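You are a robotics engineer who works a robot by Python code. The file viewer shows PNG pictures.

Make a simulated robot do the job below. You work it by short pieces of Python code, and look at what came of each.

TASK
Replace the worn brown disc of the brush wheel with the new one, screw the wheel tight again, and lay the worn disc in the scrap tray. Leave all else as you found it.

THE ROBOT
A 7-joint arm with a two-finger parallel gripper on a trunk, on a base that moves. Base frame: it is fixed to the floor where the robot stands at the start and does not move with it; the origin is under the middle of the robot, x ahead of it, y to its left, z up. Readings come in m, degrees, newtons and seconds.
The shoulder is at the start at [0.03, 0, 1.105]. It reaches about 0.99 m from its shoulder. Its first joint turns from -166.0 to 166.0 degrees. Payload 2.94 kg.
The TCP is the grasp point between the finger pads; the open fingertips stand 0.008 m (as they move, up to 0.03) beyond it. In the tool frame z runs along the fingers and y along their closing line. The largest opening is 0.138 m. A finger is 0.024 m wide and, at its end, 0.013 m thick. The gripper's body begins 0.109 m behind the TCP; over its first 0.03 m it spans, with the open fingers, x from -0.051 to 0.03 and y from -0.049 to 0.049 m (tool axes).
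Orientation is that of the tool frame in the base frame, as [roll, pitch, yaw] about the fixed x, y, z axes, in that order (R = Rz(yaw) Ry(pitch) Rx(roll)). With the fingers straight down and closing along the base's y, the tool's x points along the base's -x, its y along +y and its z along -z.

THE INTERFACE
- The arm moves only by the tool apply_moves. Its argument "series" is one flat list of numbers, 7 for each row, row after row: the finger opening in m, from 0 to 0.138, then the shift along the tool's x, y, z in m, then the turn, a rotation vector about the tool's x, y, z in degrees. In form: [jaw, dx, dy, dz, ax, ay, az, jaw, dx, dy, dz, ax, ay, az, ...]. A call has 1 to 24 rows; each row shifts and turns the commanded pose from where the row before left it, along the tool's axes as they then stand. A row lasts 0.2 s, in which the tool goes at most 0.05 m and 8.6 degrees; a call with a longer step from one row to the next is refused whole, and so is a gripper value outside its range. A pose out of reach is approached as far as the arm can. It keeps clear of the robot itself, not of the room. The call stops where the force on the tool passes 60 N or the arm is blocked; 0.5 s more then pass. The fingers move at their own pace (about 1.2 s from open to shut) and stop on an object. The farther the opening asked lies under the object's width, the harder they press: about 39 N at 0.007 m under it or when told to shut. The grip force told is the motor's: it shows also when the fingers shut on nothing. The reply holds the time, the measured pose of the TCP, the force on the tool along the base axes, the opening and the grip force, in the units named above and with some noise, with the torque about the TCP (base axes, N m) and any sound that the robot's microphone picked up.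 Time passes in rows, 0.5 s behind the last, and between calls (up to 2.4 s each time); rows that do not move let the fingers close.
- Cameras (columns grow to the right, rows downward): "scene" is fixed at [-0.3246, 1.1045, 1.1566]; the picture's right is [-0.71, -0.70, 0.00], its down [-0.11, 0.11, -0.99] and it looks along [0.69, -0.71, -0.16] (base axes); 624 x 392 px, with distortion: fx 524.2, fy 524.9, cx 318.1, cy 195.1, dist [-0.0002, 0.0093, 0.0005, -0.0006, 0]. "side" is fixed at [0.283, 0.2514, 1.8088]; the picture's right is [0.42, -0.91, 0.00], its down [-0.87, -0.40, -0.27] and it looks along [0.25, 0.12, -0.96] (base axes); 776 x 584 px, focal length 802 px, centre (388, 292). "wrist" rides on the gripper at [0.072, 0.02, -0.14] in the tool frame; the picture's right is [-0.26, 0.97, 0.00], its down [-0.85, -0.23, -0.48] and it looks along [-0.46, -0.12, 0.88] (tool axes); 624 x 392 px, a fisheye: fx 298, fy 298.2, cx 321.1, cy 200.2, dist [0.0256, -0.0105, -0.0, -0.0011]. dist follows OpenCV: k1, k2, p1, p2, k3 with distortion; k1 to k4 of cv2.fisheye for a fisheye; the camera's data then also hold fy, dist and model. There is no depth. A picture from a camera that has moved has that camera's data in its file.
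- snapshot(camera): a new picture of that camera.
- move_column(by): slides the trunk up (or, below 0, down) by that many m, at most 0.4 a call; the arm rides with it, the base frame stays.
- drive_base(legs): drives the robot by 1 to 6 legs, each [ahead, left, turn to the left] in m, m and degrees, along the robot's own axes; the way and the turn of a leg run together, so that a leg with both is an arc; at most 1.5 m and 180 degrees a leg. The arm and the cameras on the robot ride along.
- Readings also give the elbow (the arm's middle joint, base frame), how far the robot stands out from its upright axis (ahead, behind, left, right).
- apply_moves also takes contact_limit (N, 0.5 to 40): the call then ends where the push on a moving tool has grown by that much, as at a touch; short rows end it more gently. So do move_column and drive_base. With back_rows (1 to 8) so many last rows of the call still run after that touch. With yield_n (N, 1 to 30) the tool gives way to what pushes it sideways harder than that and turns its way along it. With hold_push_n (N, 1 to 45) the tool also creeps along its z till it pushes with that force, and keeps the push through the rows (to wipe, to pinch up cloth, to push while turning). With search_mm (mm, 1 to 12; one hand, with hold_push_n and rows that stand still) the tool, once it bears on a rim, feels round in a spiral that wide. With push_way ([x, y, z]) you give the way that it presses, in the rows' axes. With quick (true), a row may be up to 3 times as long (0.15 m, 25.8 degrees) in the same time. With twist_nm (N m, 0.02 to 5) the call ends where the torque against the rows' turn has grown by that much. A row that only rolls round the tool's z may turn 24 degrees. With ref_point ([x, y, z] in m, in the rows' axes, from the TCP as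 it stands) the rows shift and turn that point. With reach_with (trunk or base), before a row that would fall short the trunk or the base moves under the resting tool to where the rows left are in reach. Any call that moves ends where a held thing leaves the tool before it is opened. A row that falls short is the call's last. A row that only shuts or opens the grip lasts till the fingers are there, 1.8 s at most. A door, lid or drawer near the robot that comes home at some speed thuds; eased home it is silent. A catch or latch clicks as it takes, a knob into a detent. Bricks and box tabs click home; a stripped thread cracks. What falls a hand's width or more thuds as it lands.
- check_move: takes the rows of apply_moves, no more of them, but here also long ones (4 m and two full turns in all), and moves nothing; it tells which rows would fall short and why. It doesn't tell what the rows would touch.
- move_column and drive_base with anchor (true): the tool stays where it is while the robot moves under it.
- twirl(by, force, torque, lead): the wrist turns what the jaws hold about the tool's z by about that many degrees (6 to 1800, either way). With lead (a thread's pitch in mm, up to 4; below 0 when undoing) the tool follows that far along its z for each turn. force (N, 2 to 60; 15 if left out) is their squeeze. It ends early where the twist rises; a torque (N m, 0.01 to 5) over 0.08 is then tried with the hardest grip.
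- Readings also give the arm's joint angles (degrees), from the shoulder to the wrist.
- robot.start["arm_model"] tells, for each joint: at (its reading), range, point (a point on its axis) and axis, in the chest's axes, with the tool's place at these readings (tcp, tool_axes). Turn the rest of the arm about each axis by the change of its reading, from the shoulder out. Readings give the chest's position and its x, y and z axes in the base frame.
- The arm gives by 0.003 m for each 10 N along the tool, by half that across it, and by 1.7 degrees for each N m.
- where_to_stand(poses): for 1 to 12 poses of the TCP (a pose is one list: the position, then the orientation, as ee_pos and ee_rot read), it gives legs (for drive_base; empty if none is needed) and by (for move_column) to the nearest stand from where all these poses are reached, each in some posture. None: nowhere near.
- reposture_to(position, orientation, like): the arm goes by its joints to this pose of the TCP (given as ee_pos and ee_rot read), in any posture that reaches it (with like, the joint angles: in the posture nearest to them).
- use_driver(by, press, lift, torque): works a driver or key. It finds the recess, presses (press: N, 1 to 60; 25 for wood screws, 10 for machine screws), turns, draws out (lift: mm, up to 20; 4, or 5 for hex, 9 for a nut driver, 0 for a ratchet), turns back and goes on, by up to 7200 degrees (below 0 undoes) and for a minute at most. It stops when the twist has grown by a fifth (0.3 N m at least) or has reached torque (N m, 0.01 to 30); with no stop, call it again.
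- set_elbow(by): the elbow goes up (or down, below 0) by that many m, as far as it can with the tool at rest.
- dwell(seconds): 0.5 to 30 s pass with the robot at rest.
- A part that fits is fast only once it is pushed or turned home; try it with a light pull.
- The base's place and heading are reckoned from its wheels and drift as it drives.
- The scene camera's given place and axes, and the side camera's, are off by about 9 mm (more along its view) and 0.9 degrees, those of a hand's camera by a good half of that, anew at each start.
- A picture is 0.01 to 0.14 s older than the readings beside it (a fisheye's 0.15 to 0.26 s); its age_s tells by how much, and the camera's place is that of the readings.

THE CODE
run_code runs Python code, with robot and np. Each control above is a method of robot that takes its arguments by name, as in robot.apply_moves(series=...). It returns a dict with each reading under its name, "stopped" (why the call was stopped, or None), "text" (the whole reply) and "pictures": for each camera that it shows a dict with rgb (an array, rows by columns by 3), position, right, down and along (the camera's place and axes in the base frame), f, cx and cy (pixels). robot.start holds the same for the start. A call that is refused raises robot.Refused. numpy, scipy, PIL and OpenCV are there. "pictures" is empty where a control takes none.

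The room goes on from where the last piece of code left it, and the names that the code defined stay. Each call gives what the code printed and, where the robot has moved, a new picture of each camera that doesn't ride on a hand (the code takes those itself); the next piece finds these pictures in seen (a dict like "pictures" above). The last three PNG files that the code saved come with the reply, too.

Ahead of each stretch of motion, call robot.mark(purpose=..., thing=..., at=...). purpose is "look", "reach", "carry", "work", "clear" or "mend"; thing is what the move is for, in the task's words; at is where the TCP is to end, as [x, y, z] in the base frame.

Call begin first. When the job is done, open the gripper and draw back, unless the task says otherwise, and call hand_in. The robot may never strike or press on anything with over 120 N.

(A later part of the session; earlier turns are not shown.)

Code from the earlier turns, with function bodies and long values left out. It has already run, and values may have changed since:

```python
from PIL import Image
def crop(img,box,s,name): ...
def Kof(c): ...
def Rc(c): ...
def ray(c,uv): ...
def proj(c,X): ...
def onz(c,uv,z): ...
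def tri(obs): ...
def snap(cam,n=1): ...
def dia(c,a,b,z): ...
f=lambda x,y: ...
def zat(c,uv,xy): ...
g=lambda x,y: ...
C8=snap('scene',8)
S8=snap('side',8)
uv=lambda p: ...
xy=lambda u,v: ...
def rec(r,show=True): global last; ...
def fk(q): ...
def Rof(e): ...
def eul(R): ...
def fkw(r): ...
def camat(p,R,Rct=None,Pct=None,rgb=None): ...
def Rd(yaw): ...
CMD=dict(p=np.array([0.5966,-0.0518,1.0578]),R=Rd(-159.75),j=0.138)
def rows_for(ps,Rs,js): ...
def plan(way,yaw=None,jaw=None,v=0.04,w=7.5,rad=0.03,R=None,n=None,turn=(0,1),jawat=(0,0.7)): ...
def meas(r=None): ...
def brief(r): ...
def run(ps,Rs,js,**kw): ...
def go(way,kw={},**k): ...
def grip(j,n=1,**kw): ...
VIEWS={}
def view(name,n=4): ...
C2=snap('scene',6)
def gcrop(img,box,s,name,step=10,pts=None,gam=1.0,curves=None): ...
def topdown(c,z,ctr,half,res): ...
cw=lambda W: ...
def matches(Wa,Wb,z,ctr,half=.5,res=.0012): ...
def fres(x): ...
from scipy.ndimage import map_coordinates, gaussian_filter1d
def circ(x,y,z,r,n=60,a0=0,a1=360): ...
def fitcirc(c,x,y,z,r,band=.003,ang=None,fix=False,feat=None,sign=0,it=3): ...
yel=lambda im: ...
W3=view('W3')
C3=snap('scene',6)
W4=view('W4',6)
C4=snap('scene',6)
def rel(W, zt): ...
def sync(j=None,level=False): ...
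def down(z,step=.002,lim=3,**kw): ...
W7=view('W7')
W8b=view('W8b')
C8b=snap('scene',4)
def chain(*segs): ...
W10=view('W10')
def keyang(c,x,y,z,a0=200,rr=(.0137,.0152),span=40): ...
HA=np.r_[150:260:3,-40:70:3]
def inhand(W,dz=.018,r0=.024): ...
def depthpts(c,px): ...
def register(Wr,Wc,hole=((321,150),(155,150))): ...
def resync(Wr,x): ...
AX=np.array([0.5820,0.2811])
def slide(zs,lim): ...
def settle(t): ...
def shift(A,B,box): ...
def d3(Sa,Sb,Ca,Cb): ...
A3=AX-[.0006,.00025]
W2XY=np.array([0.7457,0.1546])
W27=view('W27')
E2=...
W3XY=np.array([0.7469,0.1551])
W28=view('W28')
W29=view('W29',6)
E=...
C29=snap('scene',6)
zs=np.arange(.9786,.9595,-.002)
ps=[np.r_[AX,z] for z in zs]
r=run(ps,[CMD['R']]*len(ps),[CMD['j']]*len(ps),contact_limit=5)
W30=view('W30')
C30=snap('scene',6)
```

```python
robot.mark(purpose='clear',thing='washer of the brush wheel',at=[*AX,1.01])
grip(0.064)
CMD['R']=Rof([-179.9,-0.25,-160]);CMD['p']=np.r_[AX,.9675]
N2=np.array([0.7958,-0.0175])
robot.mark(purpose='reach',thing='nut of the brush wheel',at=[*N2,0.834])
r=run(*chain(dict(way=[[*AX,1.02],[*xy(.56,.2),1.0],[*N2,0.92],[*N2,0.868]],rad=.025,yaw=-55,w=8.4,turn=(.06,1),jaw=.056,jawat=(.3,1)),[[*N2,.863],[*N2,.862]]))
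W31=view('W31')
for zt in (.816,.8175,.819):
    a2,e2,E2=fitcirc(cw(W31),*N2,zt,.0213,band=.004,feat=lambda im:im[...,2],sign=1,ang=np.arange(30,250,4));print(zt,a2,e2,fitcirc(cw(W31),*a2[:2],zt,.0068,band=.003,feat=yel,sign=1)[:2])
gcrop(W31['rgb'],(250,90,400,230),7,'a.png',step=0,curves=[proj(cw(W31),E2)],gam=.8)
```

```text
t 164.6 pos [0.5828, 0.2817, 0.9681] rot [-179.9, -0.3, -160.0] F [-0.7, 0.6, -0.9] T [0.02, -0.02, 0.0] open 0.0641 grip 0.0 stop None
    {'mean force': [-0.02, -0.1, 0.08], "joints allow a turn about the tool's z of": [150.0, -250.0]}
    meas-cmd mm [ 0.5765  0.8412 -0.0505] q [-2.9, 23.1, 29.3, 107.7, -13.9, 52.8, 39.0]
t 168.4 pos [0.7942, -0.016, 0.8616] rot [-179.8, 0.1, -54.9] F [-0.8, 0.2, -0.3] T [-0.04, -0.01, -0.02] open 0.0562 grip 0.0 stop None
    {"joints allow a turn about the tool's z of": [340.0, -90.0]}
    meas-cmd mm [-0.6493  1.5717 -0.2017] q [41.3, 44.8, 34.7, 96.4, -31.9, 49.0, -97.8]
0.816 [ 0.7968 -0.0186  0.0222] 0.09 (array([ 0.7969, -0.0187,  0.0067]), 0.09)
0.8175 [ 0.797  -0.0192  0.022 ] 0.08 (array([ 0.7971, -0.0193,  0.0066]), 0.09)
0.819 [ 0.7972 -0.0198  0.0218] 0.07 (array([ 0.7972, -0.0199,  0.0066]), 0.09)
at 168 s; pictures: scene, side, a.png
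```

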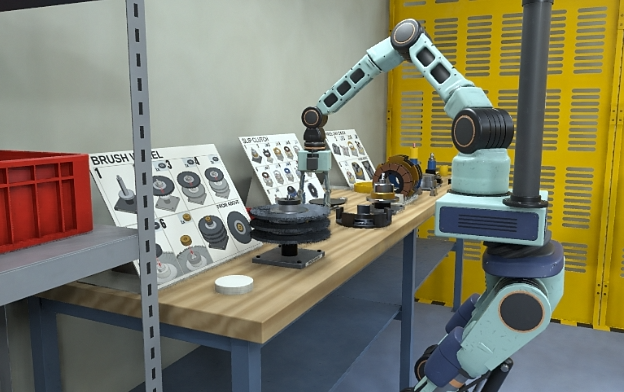

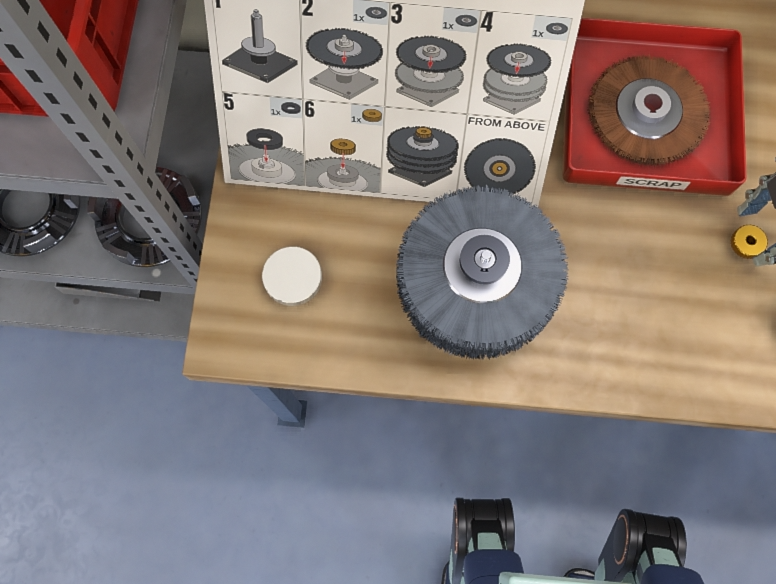

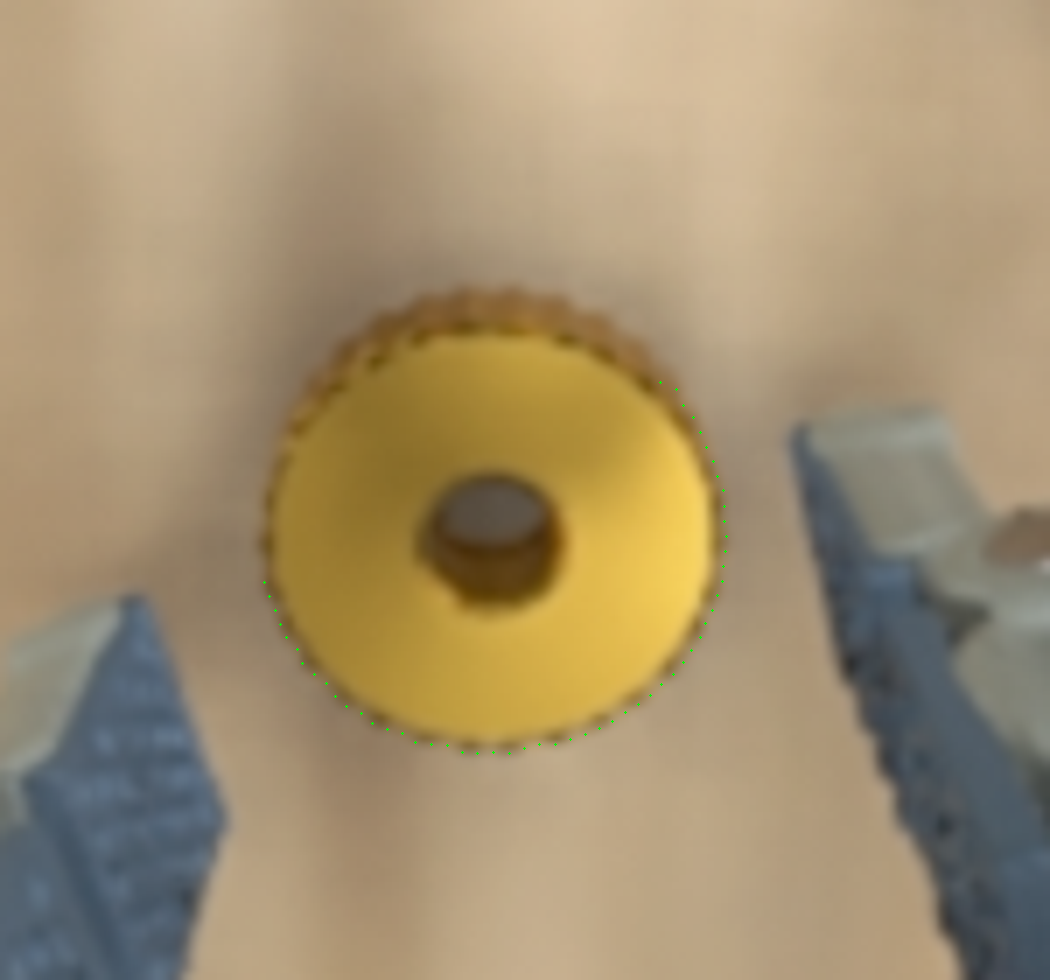

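```python
N3=np.array([0.7970,-0.0191])
r=run(*chain(dict(way=[[*N3,.85],[*N3,0.836]],v=.014,rad=.005),[[*N3,.834]]))
W32=view('W32')
def nutrel(W,dz=.0165):
    T=rel(W,1.0)
    a,e,E=fitcirc(T,0,0,1-dz,.0212,feat=yel,sign=-1,ang=HA);b,e2,_=fitcirc(T,*a[:2],1-dz,.0068,band=.002,feat=yel,sign=1)
    return np.round(a*1000,2),e,np.round(b*1000,2),e2
for n in('W3','W4','W5','W6','W32'): print(n,nutrel(VIEWS[n]))
gcrop(W32['rgb'],(240,110,410,270),6,'a.png',step=0,gam=.8)
```

```text
t 169.5 pos [0.7986, -0.0178, 0.8333] rot [-179.8, 0.1, -54.9] F [-0.3, -0.2, 0.4] T [0.04, -0.04, -0.03] open 0.0562 grip 0.0 stop None
    {"joints allow a turn about the tool's z of": [340.0, -90.0]}
    meas-cmd mm [ 0.8211  1.1678 -0.8242] q [40.2, 47.7, 32.8, 96.3, -33.5, 46.2, -96.9]
W3 (array([-0.03,  0.23, 21.46]), 0.05, array([-0.3 ,  0.19,  6.5 ]), 0.09)
W4 (array([ 0.49, -0.01, 21.16]), 0.05, array([0.24, 0.25, 6.78]), 0.06)
W5 (array([-0.62, -0.23, 21.31]), 0.06, array([-0.02, -0.12,  6.79]), 0.12)
W6 (array([ 0.17, -0.2 , 20.41]), 0.06, array([-0.31, -0.01,  6.79]), 0.08)
W32 (array([-0.32,  0.96, 20.28]), 0.08, array([-1.15,  0.93,  6.35]), 0.08)
at 170 s; pictures: scene, side, a.png
```

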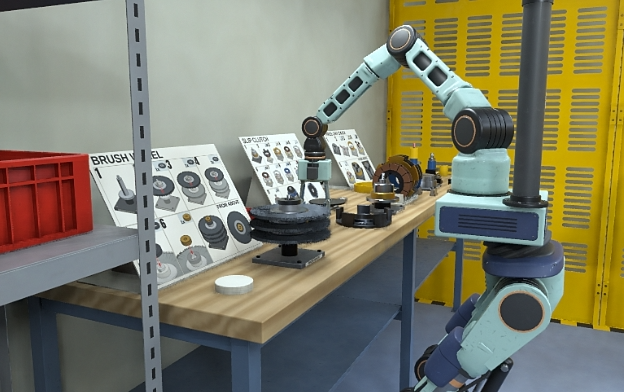

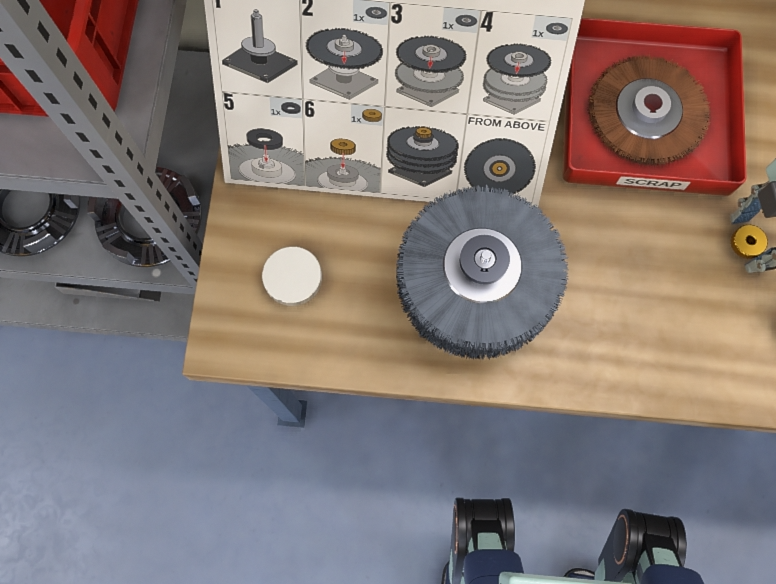

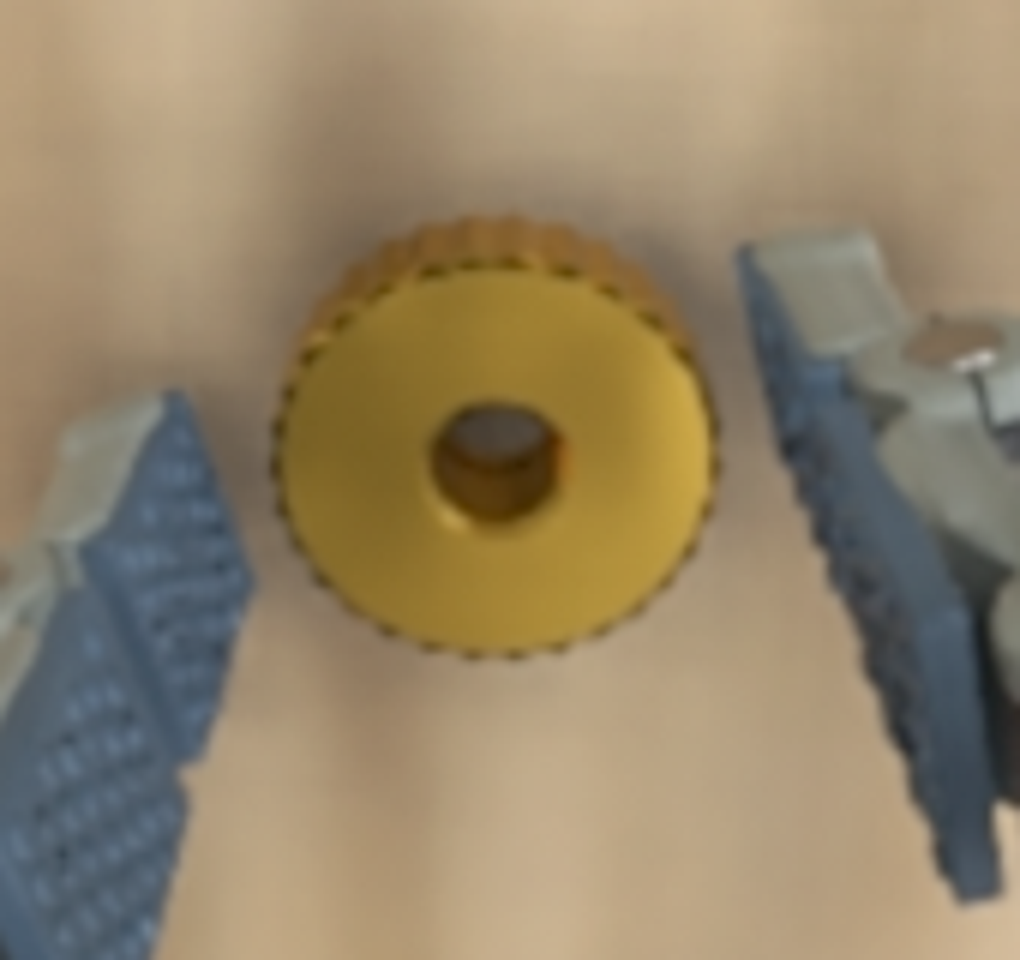

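```python
r=grip(0.036)
W33=view('W33');print(nutrel(W33))
robot.mark(purpose='carry',thing='nut of the brush wheel',at=[*AX,0.988])
CMD['p']=CMD['p']+[.0003,.0012,-.0004]
if abs(r['opening']-.044)<.003 and abs(r['ft_force'][2])<6:
    r=run(*chain(dict(way=[[*N3,.92],[*xy(.56,.2),1.01],[*AX,1.035],[*AX,1.006]],rad=.025,yaw=20,w=8,turn=(.06,.95)),[[*AX,1.001],[*AX,.999],[*AX,.9985]]))
W34=view('W34',6);print(nutrel(W34))
for W in(W3,W7,W8b,W30,W34):
    T=rel(W,W['cmd']['p'][2])
    a,e,E=fitcirc(T,0,0,.920,.0443,ang=np.arange(110,270,3));print('flange rel',a*1000,e)
gcrop(W34['rgb'],(240,80,410,240),6,'a.png',step=0,curves=[proj(T,E)],gam=.7)
C34=snap('scene',8);gcrop(C34['rgb'],(268,172,310,212),24,'c.png',step=0,gam=.7)
S34=snap('side',8);gcrop(S34['rgb'],(450,215,530,295),12,'b.png',step=0,gam=.7)
```

```text
t 170.7 pos [0.7985, -0.0178, 0.8334] rot [-179.8, 0.1, -55.0] F [-0.7, 0.3, 0.4] T [-0.05, -0.06, -0.03] open 0.0437 grip 38.1 stop None
    {'mean force': [-0.37, -0.13, 0.08], "joints allow a turn about the tool's z of": [340.0, -90.0]}
    meas-cmd mm [ 1.2112  1.2255 -0.3539] q [40.2, 47.6, 32.8, 96.3, -33.5, 46.1, -96.8]
(array([-1.11,  0.16, 22.38]), 0.11, array([0.16, 0.22, 6.45]), 0.04)
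t 174.5 pos [0.5809, 0.2805, 0.9988] rot [-179.9, -0.3, 20.0] F [0.9, 0.2, -1.8] T [-0.01, 0.01, 0.04] open 0.0437 grip 38.1 stop None
    {"joints allow a turn about the tool's z of": [330.0, -70.0]}
    meas-cmd mm [-0.879  -0.2779  0.3895] q [22.3, 31.5, 64.2, 106.3, -32.1, 62.5, -125.6]
(array([ 1.08, -0.27, 21.19]), 0.04, array([0.8 , 0.04, 6.78]), 0.08)
flange rel [ 0.8025  0.1234 44.3786] 0.08
flange rel [ 1.712  -0.2337 44.4689] 0.08
flange rel [ 0.4747 -0.1012 44.542 ] 0.08
flange rel [ 0.8028 -0.4531 44.7772] 0.07
flange rel [ 0.0751  0.1701 43.9374] 0.04
at 175 s; pictures: scene, side, a.png, c.png, b.png
```

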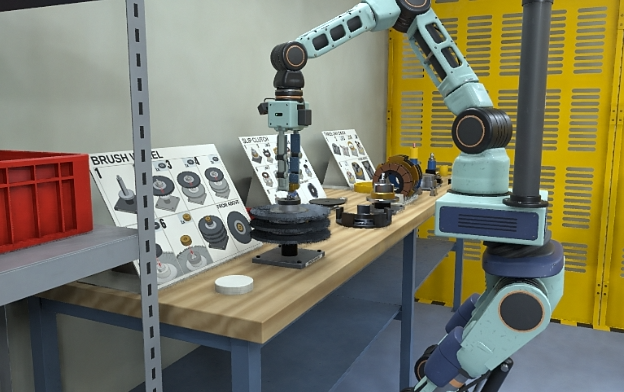

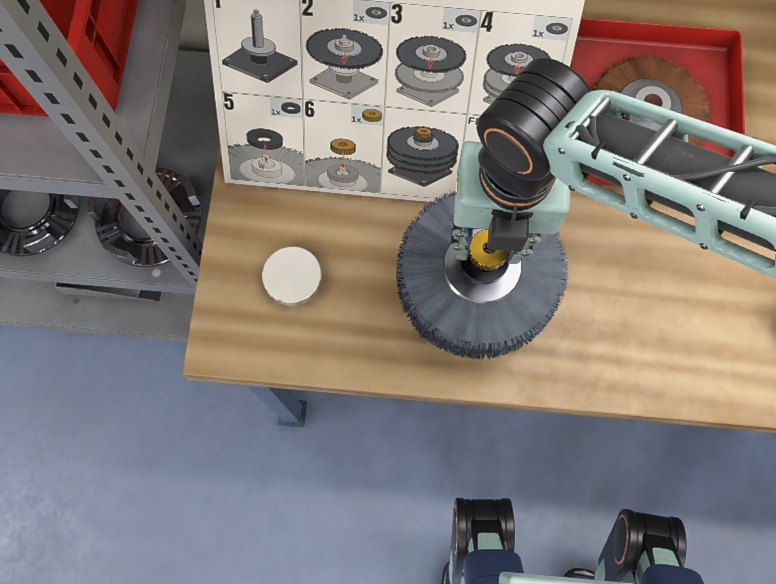

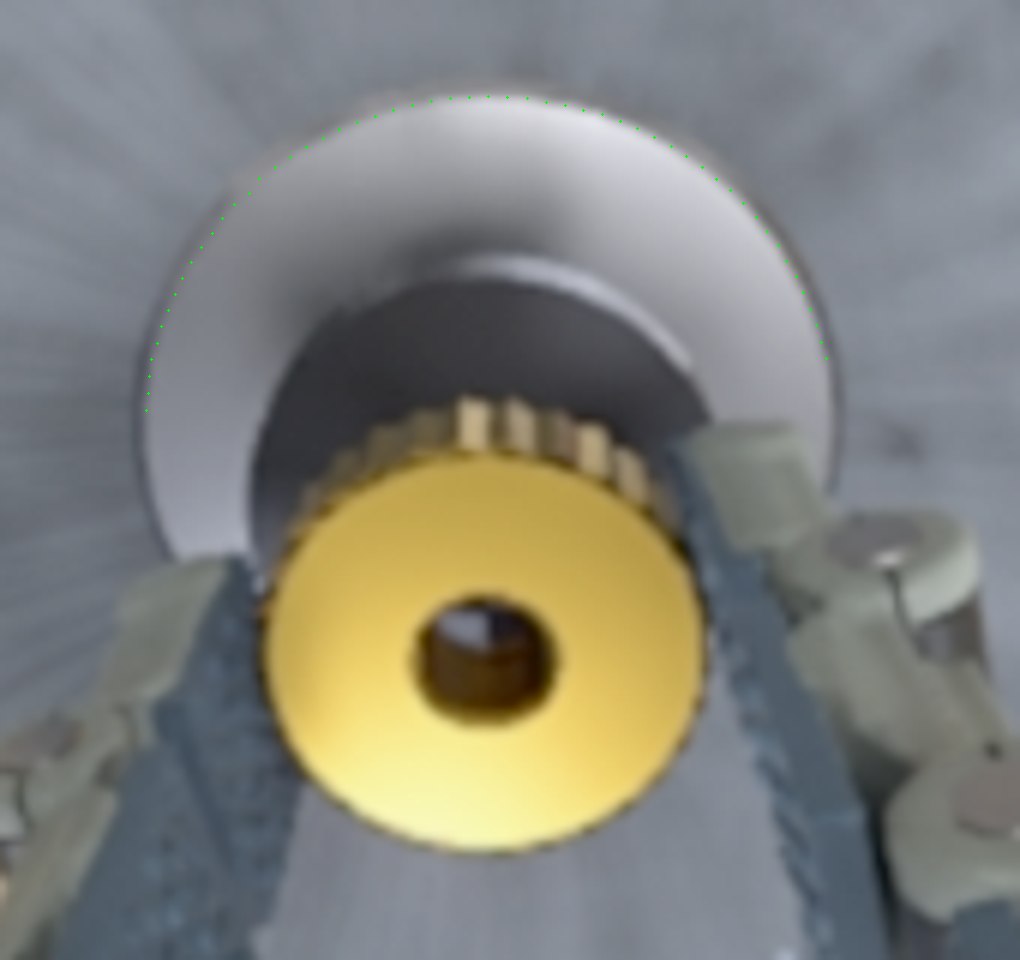

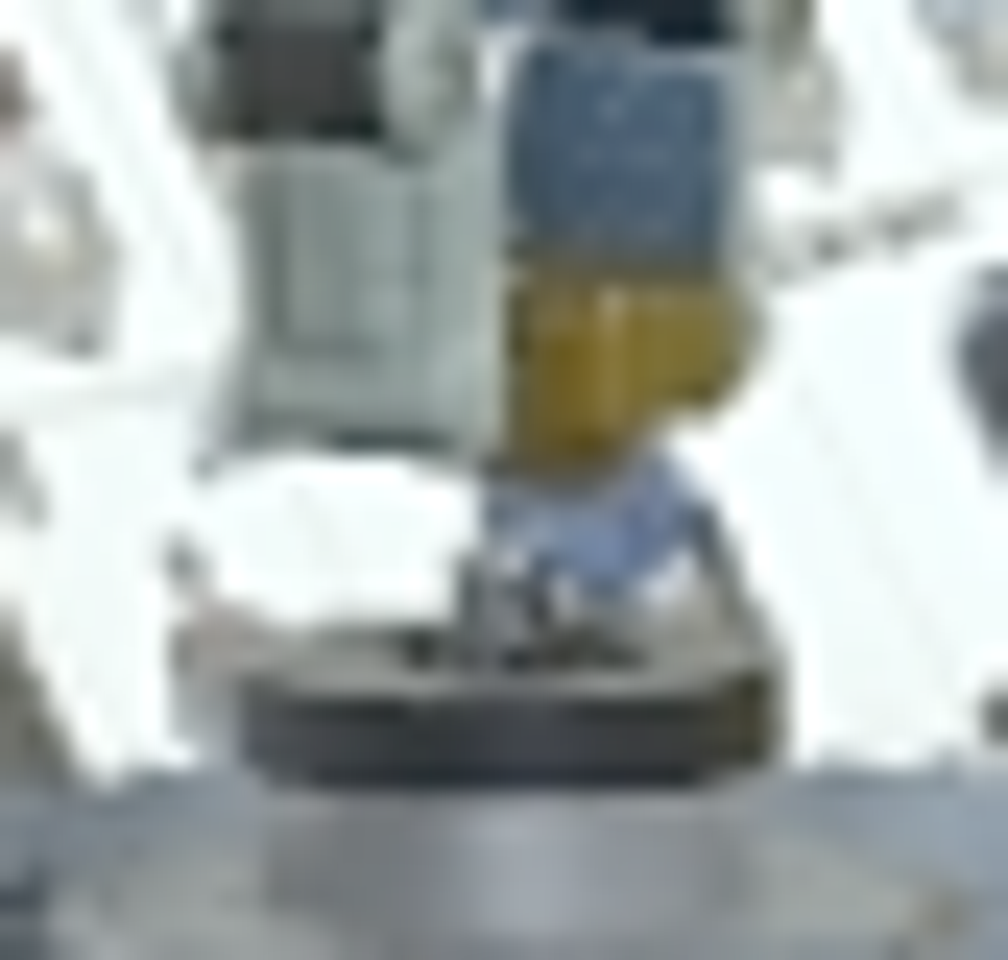

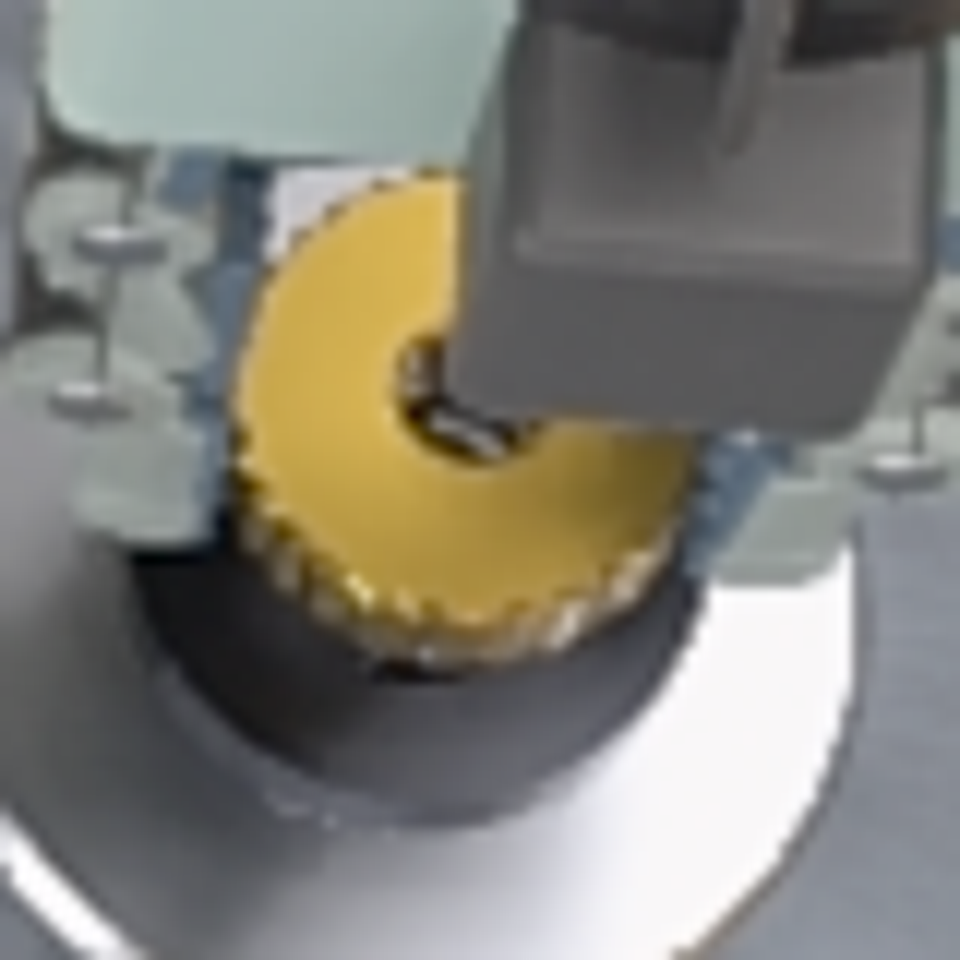

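```python
an=np.arange(40,130,3)
print(fitcirc(S8,.5876,.2726,.9714,.0212,feat=yel,sign=-1)[:2])
an=np.arange(35,260,3)
print(fitcirc(S8,.5876,.2726,.9714,.0212,feat=yel,sign=-1,ang=an)[:2])
for d in(.019,.020):print(fitcirc(S34,.5876,.2726,.9714+d,.0212,feat=yel,sign=-1,ang=an)[:2])
for W,z in((W4,.9815),(W4,.9826),(W34,.9985),(W34,.9995)):
    T=rel(W,z);print(z,fitcirc(T,0,0,.920,.0443,ang=np.arange(110,270,3))[0]*1000,fitcirc(T,0,0,.945,.028,ang=np.arange(120,260,3),sign=1,band=.002)[0]*1000)
for Cc,rw in((C2,(191,195)),(C4,(191,194)),(C34,(184,187))):print(np.round(yel(Cc['rgb'].astype(float))[rw[0]:rw[1],293:302].mean(0)))
```

```text
(array([0.5865, 0.2725, 0.0214]), 0.05)
(array([0.5866, 0.2725, 0.0215]), 0.04)
(array([0.586 , 0.2716, 0.0215]), 0.05)
(array([0.5856, 0.2716, 0.0214]), 0.05)
0.9815 [ 0.5266  0.2216 44.1505] [ 0.2795  0.0268 27.8558]
0.9826 [ 0.96    0.2554 44.4064] [ 0.7442  0.0603 28.0244]
0.9985 [ 0.0751  0.1701 43.9374] [ 0.2427 -0.0872 27.8669]
0.9995 [ 0.4246  0.1945 44.1447] [ 0.664  -0.0641 28.0388]
[ 60.  61.  60.  54.  38.  14.  -5. -13. -14.]
[ 59.  62.  63.  59.  43.  15.  -8. -15. -14.]
[59. 59. 56. 55. 48. 30.  6. -9. -9.]
at 175 s; pictures: none, as the robot has not moved
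```

```python
CMD['p']=np.r_[AX-[.0008,.0007],.999]
zs=np.arange(.997,.9825,-.0015);ps=[np.r_[AX,z] for z in zs]
r=run(ps,[CMD['R']]*len(ps),[CMD['j']]*len(ps),contact_limit=3.5)
if r['stopped']: CMD['p']=np.r_[AX,meas()[0][2]]
W35=view('W35');print(nutrel(W35))
gcrop(W35['rgb'],(240,80,410,240),6,'a.png',step=0,gam=.7)
C35=snap('scene',8);gcrop(C35['rgb'],(268,172,310,212),24,'c.png',step=0,gam=.7)
```

```text
t 177.1 pos [0.5816, 0.282, 0.9867] rot [-179.8, -0.3, 20.0] F [-0.1, -0.2, 0.0] T [0.05, -0.03, 0.03] open 0.0437 grip 38.2 stop stopped in row 10: the force on the tool changed by as much as was asked; the commanded pose now lies on the row's line, as far along as the tool got
    {"joints allow a turn about the tool's z of": [330.0, -70.0], 'stopped in row 10': "the force on the tool changed by as much as was asked; the commanded pose now lies on the row's line, as far along as the tool got"}
    meas-cmd mm [-0.1474  0.5301  3.3635] q [21.5, 32.5, 63.1, 107.0, -33.2, 61.1, -124.9]
(array([ 1.05, -0.23, 21.2 ]), 0.04, array([0.73, 0.01, 6.96]), 0.06)
at 177 s; pictures: scene, side, a.png, c.png
```

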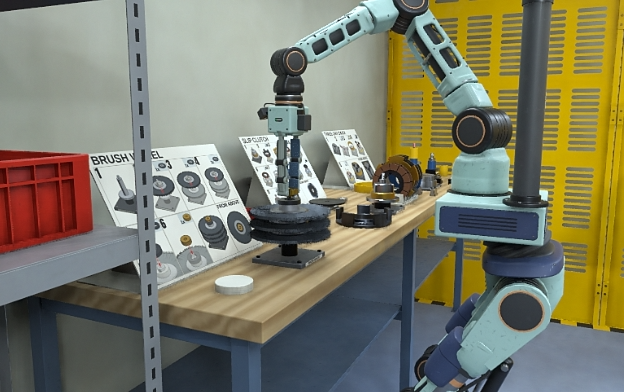

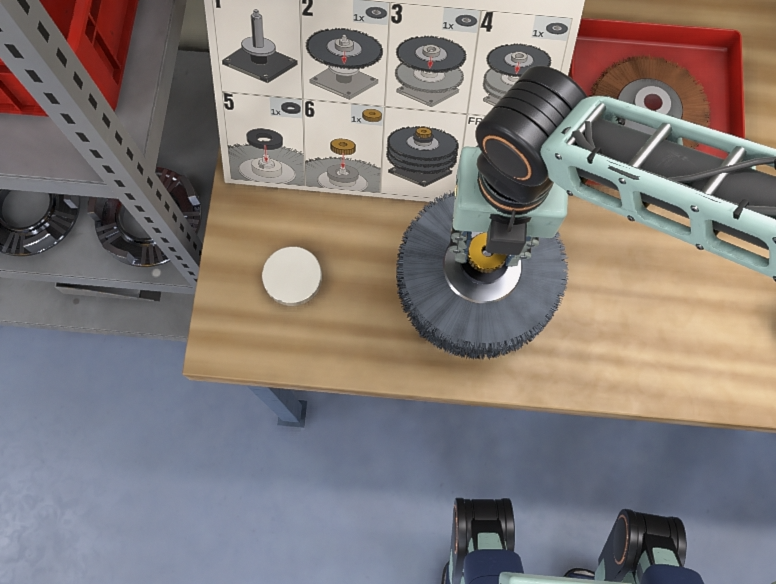

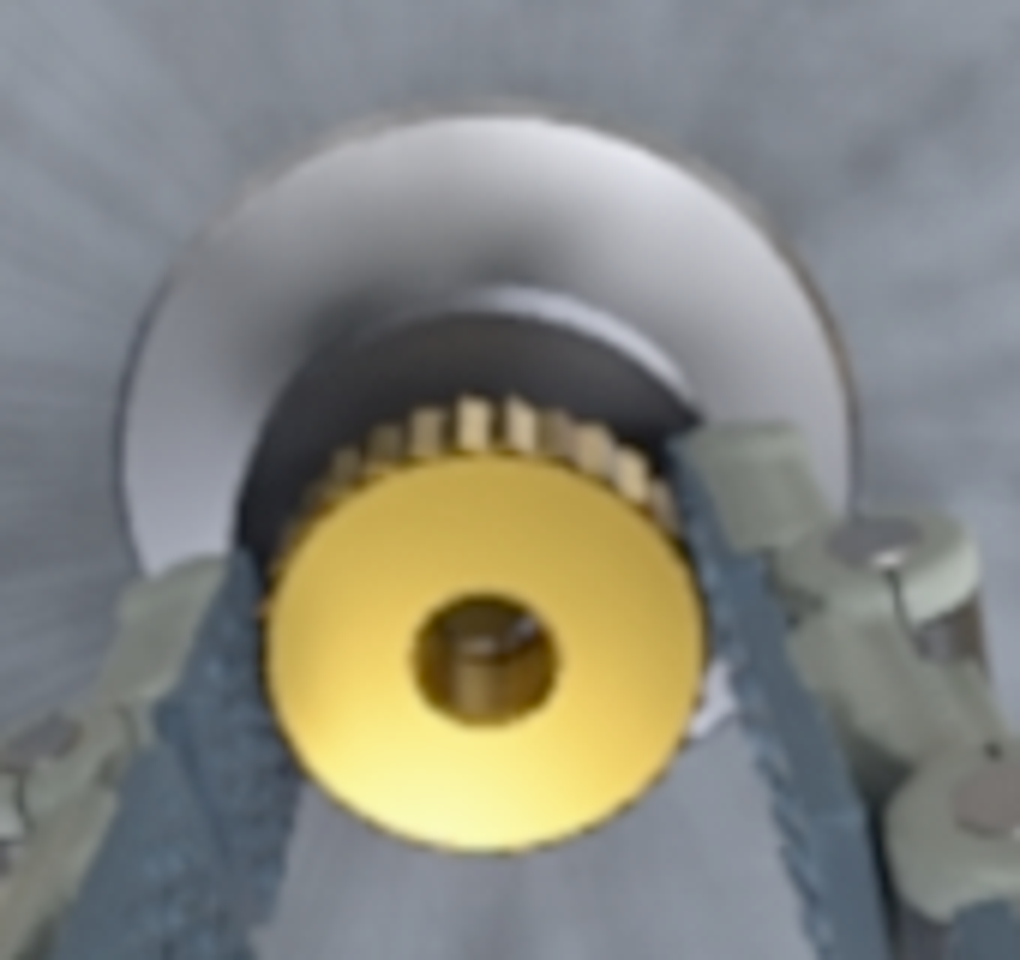

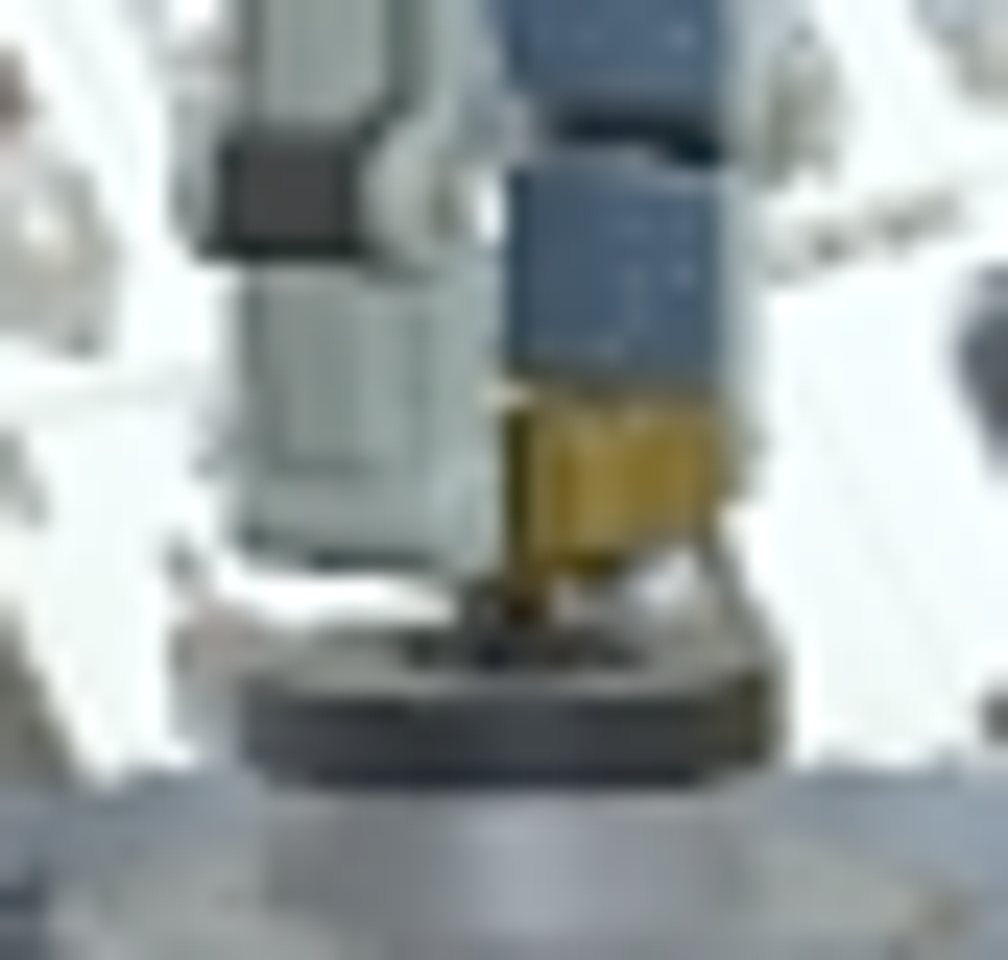

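```python
robot.mark(purpose='work',thing='nut of the brush wheel',at=[*AX,0.979])
rows=[[0.036,0,0,0,0,0,a] for a in [8,16]+[21]*12+[16,8]]
r=rec(robot.apply_moves(series=[float(x) for row in rows for x in row],hold_push_n=4,twist_nm=0.4))
W36=view('W36');print(nutrel(W36))
gcrop(W36['rgb'],(240,80,410,240),6,'a.png',step=0,gam=.7)
C36=snap('scene',8);gcrop(C36['rgb'],(268,172,310,212),24,'c.png',step=0,gam=.7)
```

```text
clock: 180.9
ee_pos: [0.5819, 0.2826, 0.986]
ee_rot: [180.0, -0.5, 80.0]
ft_force: [-2.4, 1.4, 2.2]
ft_torque: [-0.01, -0.01, 0.07]
opening: 0.0437
gripper_force: 38.7
joint angles: [-27.4, 19.0, -0.8, 107.0, 0.6, 53.8, 146.6]
elbow: [0.3738, 0.0581, 1.4352]
joints allow a turn about the tool's z of: [30.0, -360.0]
trunk travel left (down, up): [-0.326, 0.127]
robot x, y, heading: [0.2445, -0.0604, 20.1]
stands out: [0.511, 0.283, 0.283, 0.283]
chest position: [0.2452, -0.0616, 1.1063]
chest axes: [[0.9379, 0.3469, 0.0003], [-0.3469, 0.9379, -0.0002], [-0.0004, 0.0001, 1.0]]
(array([ 0.28, -0.12, 21.45]), 0.09, array([0.4 , 0.05, 6.68]), 0.08)
at 181 s; pictures: scene, side, a.png, c.png
```

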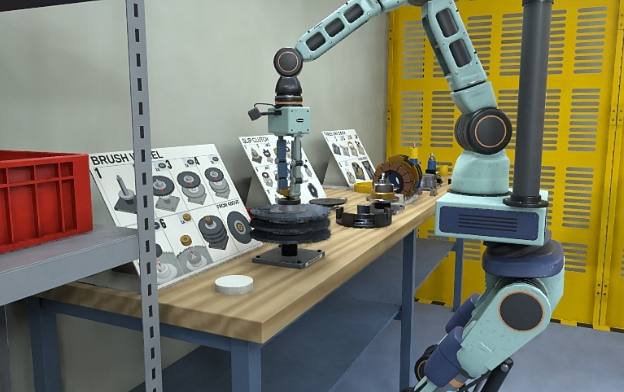

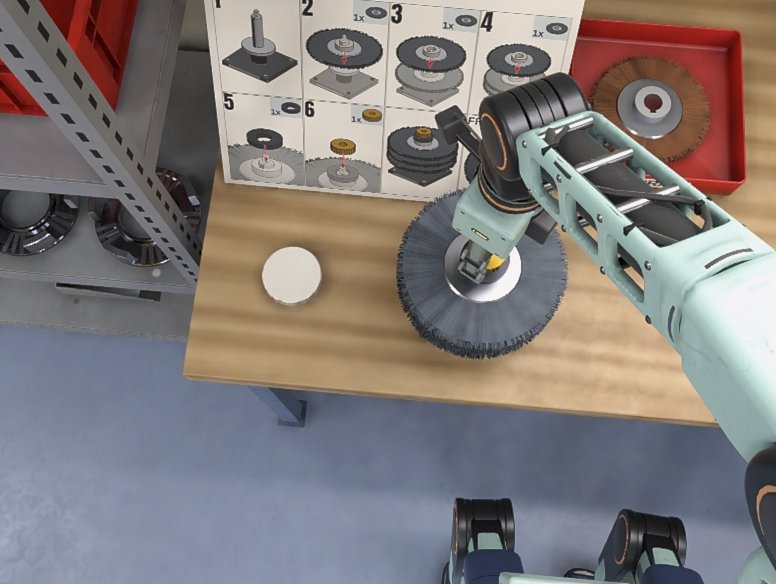

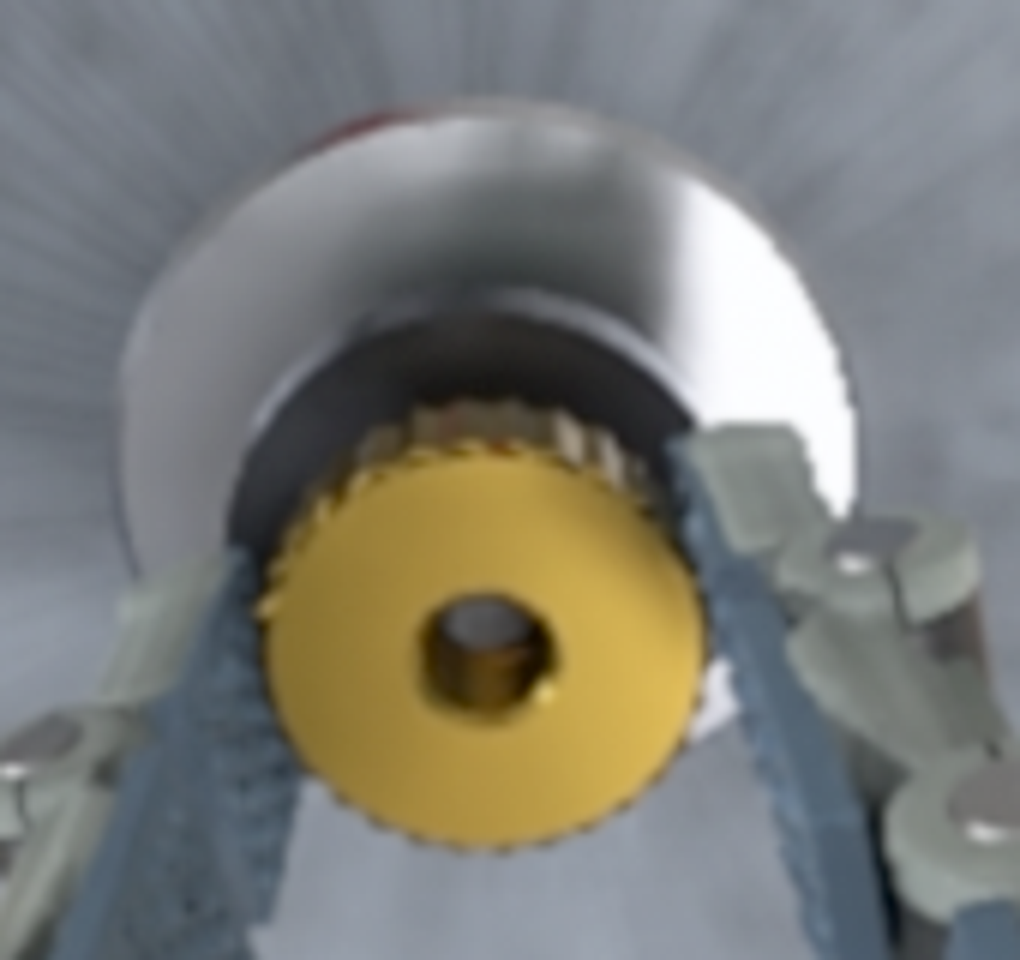

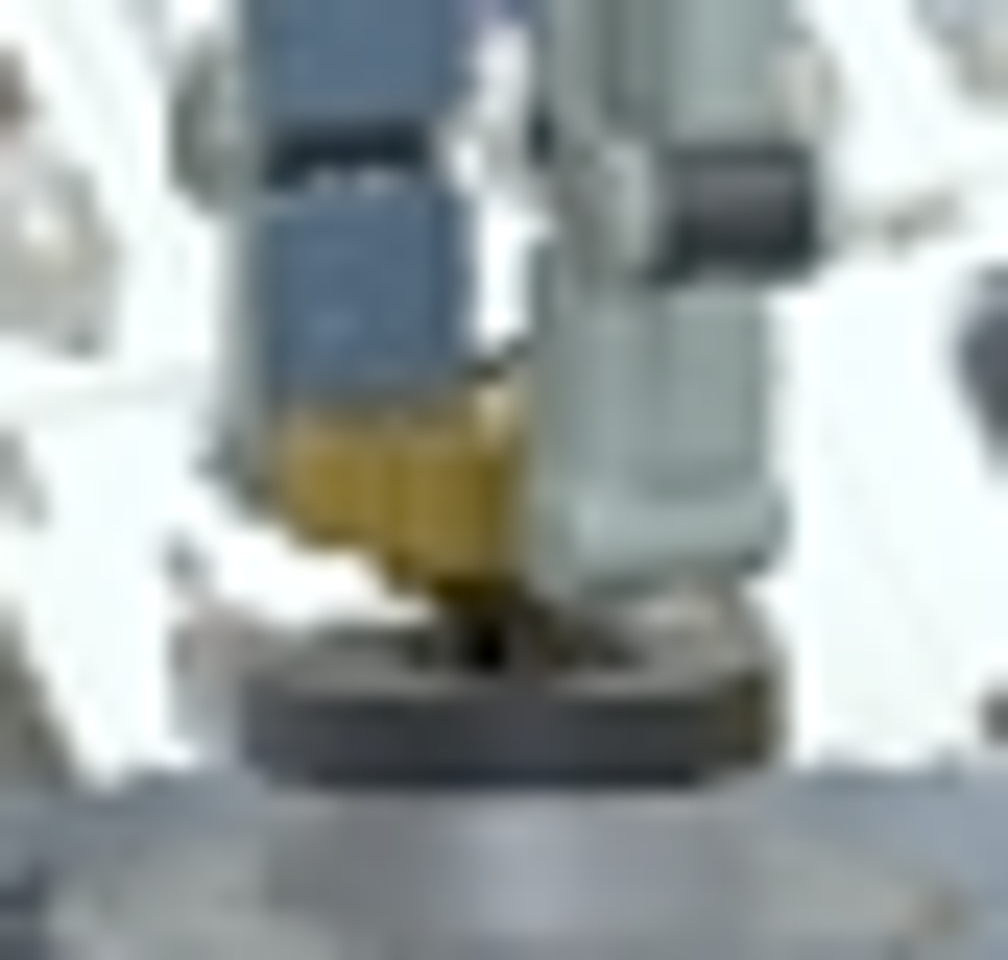

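```python
r=rec(robot.twirl(by=1800,force=20,torque=1.0,lead=1.75))
p,R=meas();print(p,eul(R))
W37=view('W37');print(nutrel(W37))
Image.fromarray(np.hstack([gcrop(W['rgb'],(260,110,390,240),6,None,step=0,gam=.7) for W in(W3,W37)])).save('a.png')
C37=snap('scene',8);Image.fromarray(np.hstack([gcrop(c['rgb'],(268,172,310,212),18,None,step=0,gam=.7) for c in(C3,C37)])).save('c.png')
```

```text
clock: 238.1
ee_pos: [0.5822, 0.2813, 0.9809]
ee_rot: [-180.0, 0.4, -139.8]
ft_force: [0.4, 0.3, -0.3]
mean force: [-0.05, 0.3, 0.27]
ft_torque: [-0.01, -0.03, 0.0]
opening: 0.0654
gripper_force: 0.1
joint angles: [-17.3, 19.5, 11.6, 107.6, -5.0, 52.9, 11.3]
elbow: [0.3873, 0.0487, 1.4354]
trunk travel left (down, up): [-0.326, 0.127]
robot x, y, heading: [0.2445, -0.0604, 20.1]
stands out: [0.487, 0.283, 0.283, 0.283]
chest position: [0.2455, -0.0617, 1.1063]
chest axes: [[0.9379, 0.3468, 0.0], [-0.3468, 0.9379, 0.0], [0.0, 0.0, 1.0]]
fingers rolled: 1142.0
strokes: 10
stopped: it turns too hard, or the strokes slip, at about 0.64 N m
[0.582  0.2814 0.9809] [-179.9661    0.4396 -139.7865]
(array([-0.57, -0.2 , 21.51]), 0.04, array([-0.78, -0.12,  6.4 ]), 0.08)
at 238 s; pictures: scene, side, a.png, c.png
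```

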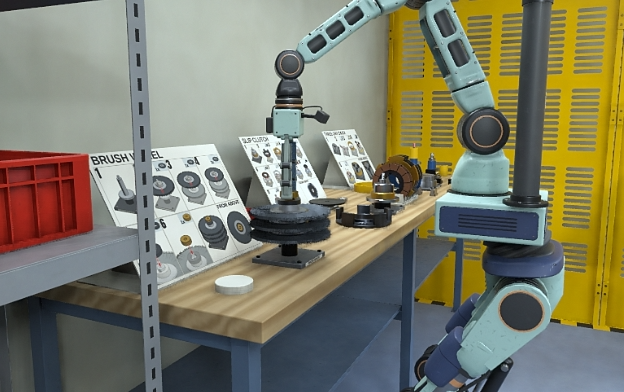

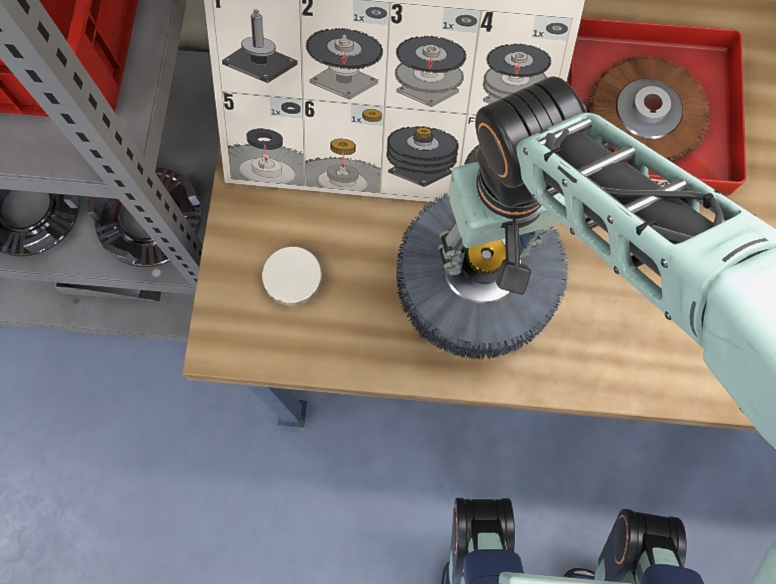

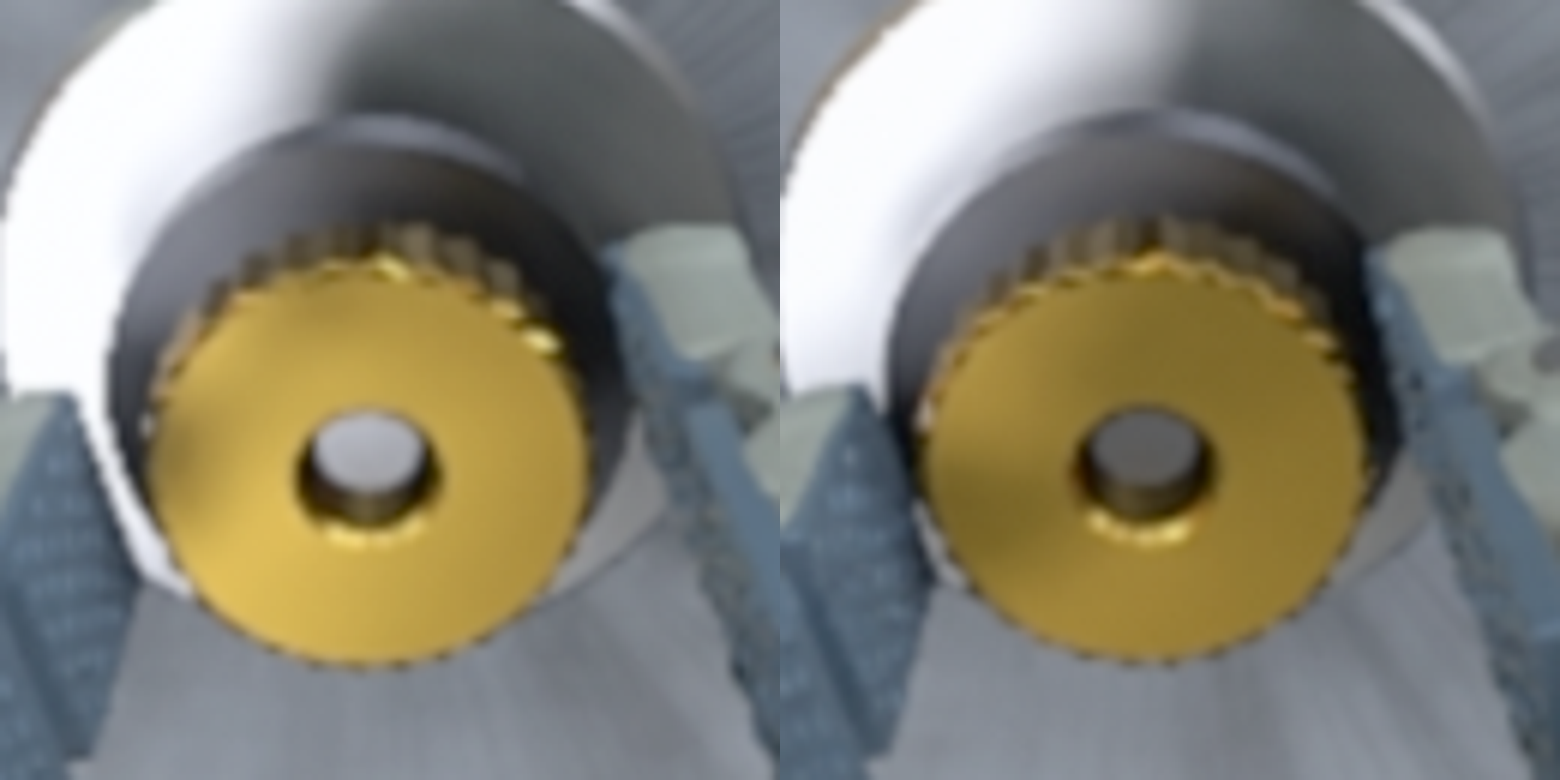

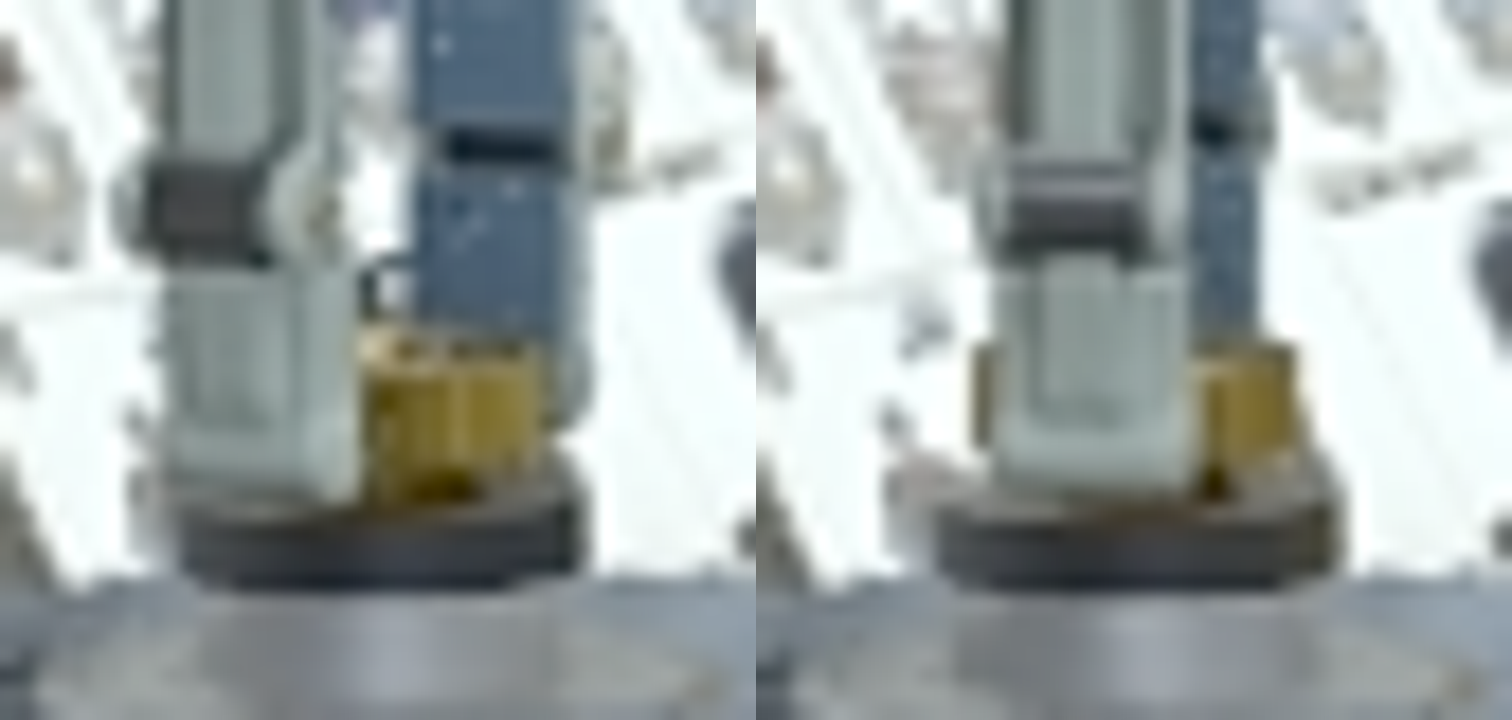

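```python
for Cc in (C8,C2,C3,C4,C37): print(np.round(yel(Cc['rgb'].astype(float))[187:202,295:298].mean(1)))
S37=snap('side',8)
an=np.arange(60,250,3)
for Sx in(S8,S37): print(fitcirc(Sx,.5866,.2725,.9714,.0214,feat=yel,sign=-1,ang=an,fix=True)[0]*1000)
for W in (W3,W4,W37):
    T=rel(W,1.0);a,e,_=fitcirc(T,0,0,1-.0165,.0213,feat=yel,sign=-1,ang=np.arange(-70,100,3),fix=True);u=proj(T,[a[0],a[1],1-.0165])
    pr=map_coordinates(W['rgb'][...,2].astype(float),[u[1]+np.arange(-4,9),np.full(13,u[0])],order=3);print(np.round(pr))
```

```text
[-12. -12.  -3.  15.  36.  51.  59.  62.  61.  53.  38.  19.   9.   4.
  -0.]
[-13. -11.  -5.  12.  33.  49.  58.  63.  62.  55.  38.  21.   9.   2.
  -4.]
[-37. -35. -27. -10.  18.  44.  59.  64.  63.  56.  39.  21.   9.   2.
  -4.]
[-37. -31. -16.  10.  40.  59.  66.  66.  60.  46.  27.  13.   4.  -1.
  -5.]
[-19. -17. -12.   0.  21.  41.  54.  59.  59.  52.  37.  19.   9.   6.
   3.]
[586.4902 272.4724  21.4   ]
[586.4417 272.0892  21.4   ]
[157. 153. 148. 145. 142. 131. 104.  66.  38.  32.  31.  24.  14.]
[122. 117. 113. 106.  84.  54.  29.  21.  21.  20.  20.  17.  13.]
[59. 57. 56. 56. 55. 53. 41. 21. 12. 13. 12.  7.  5.]
at 238 s; pictures: none, as the robot has not moved
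```

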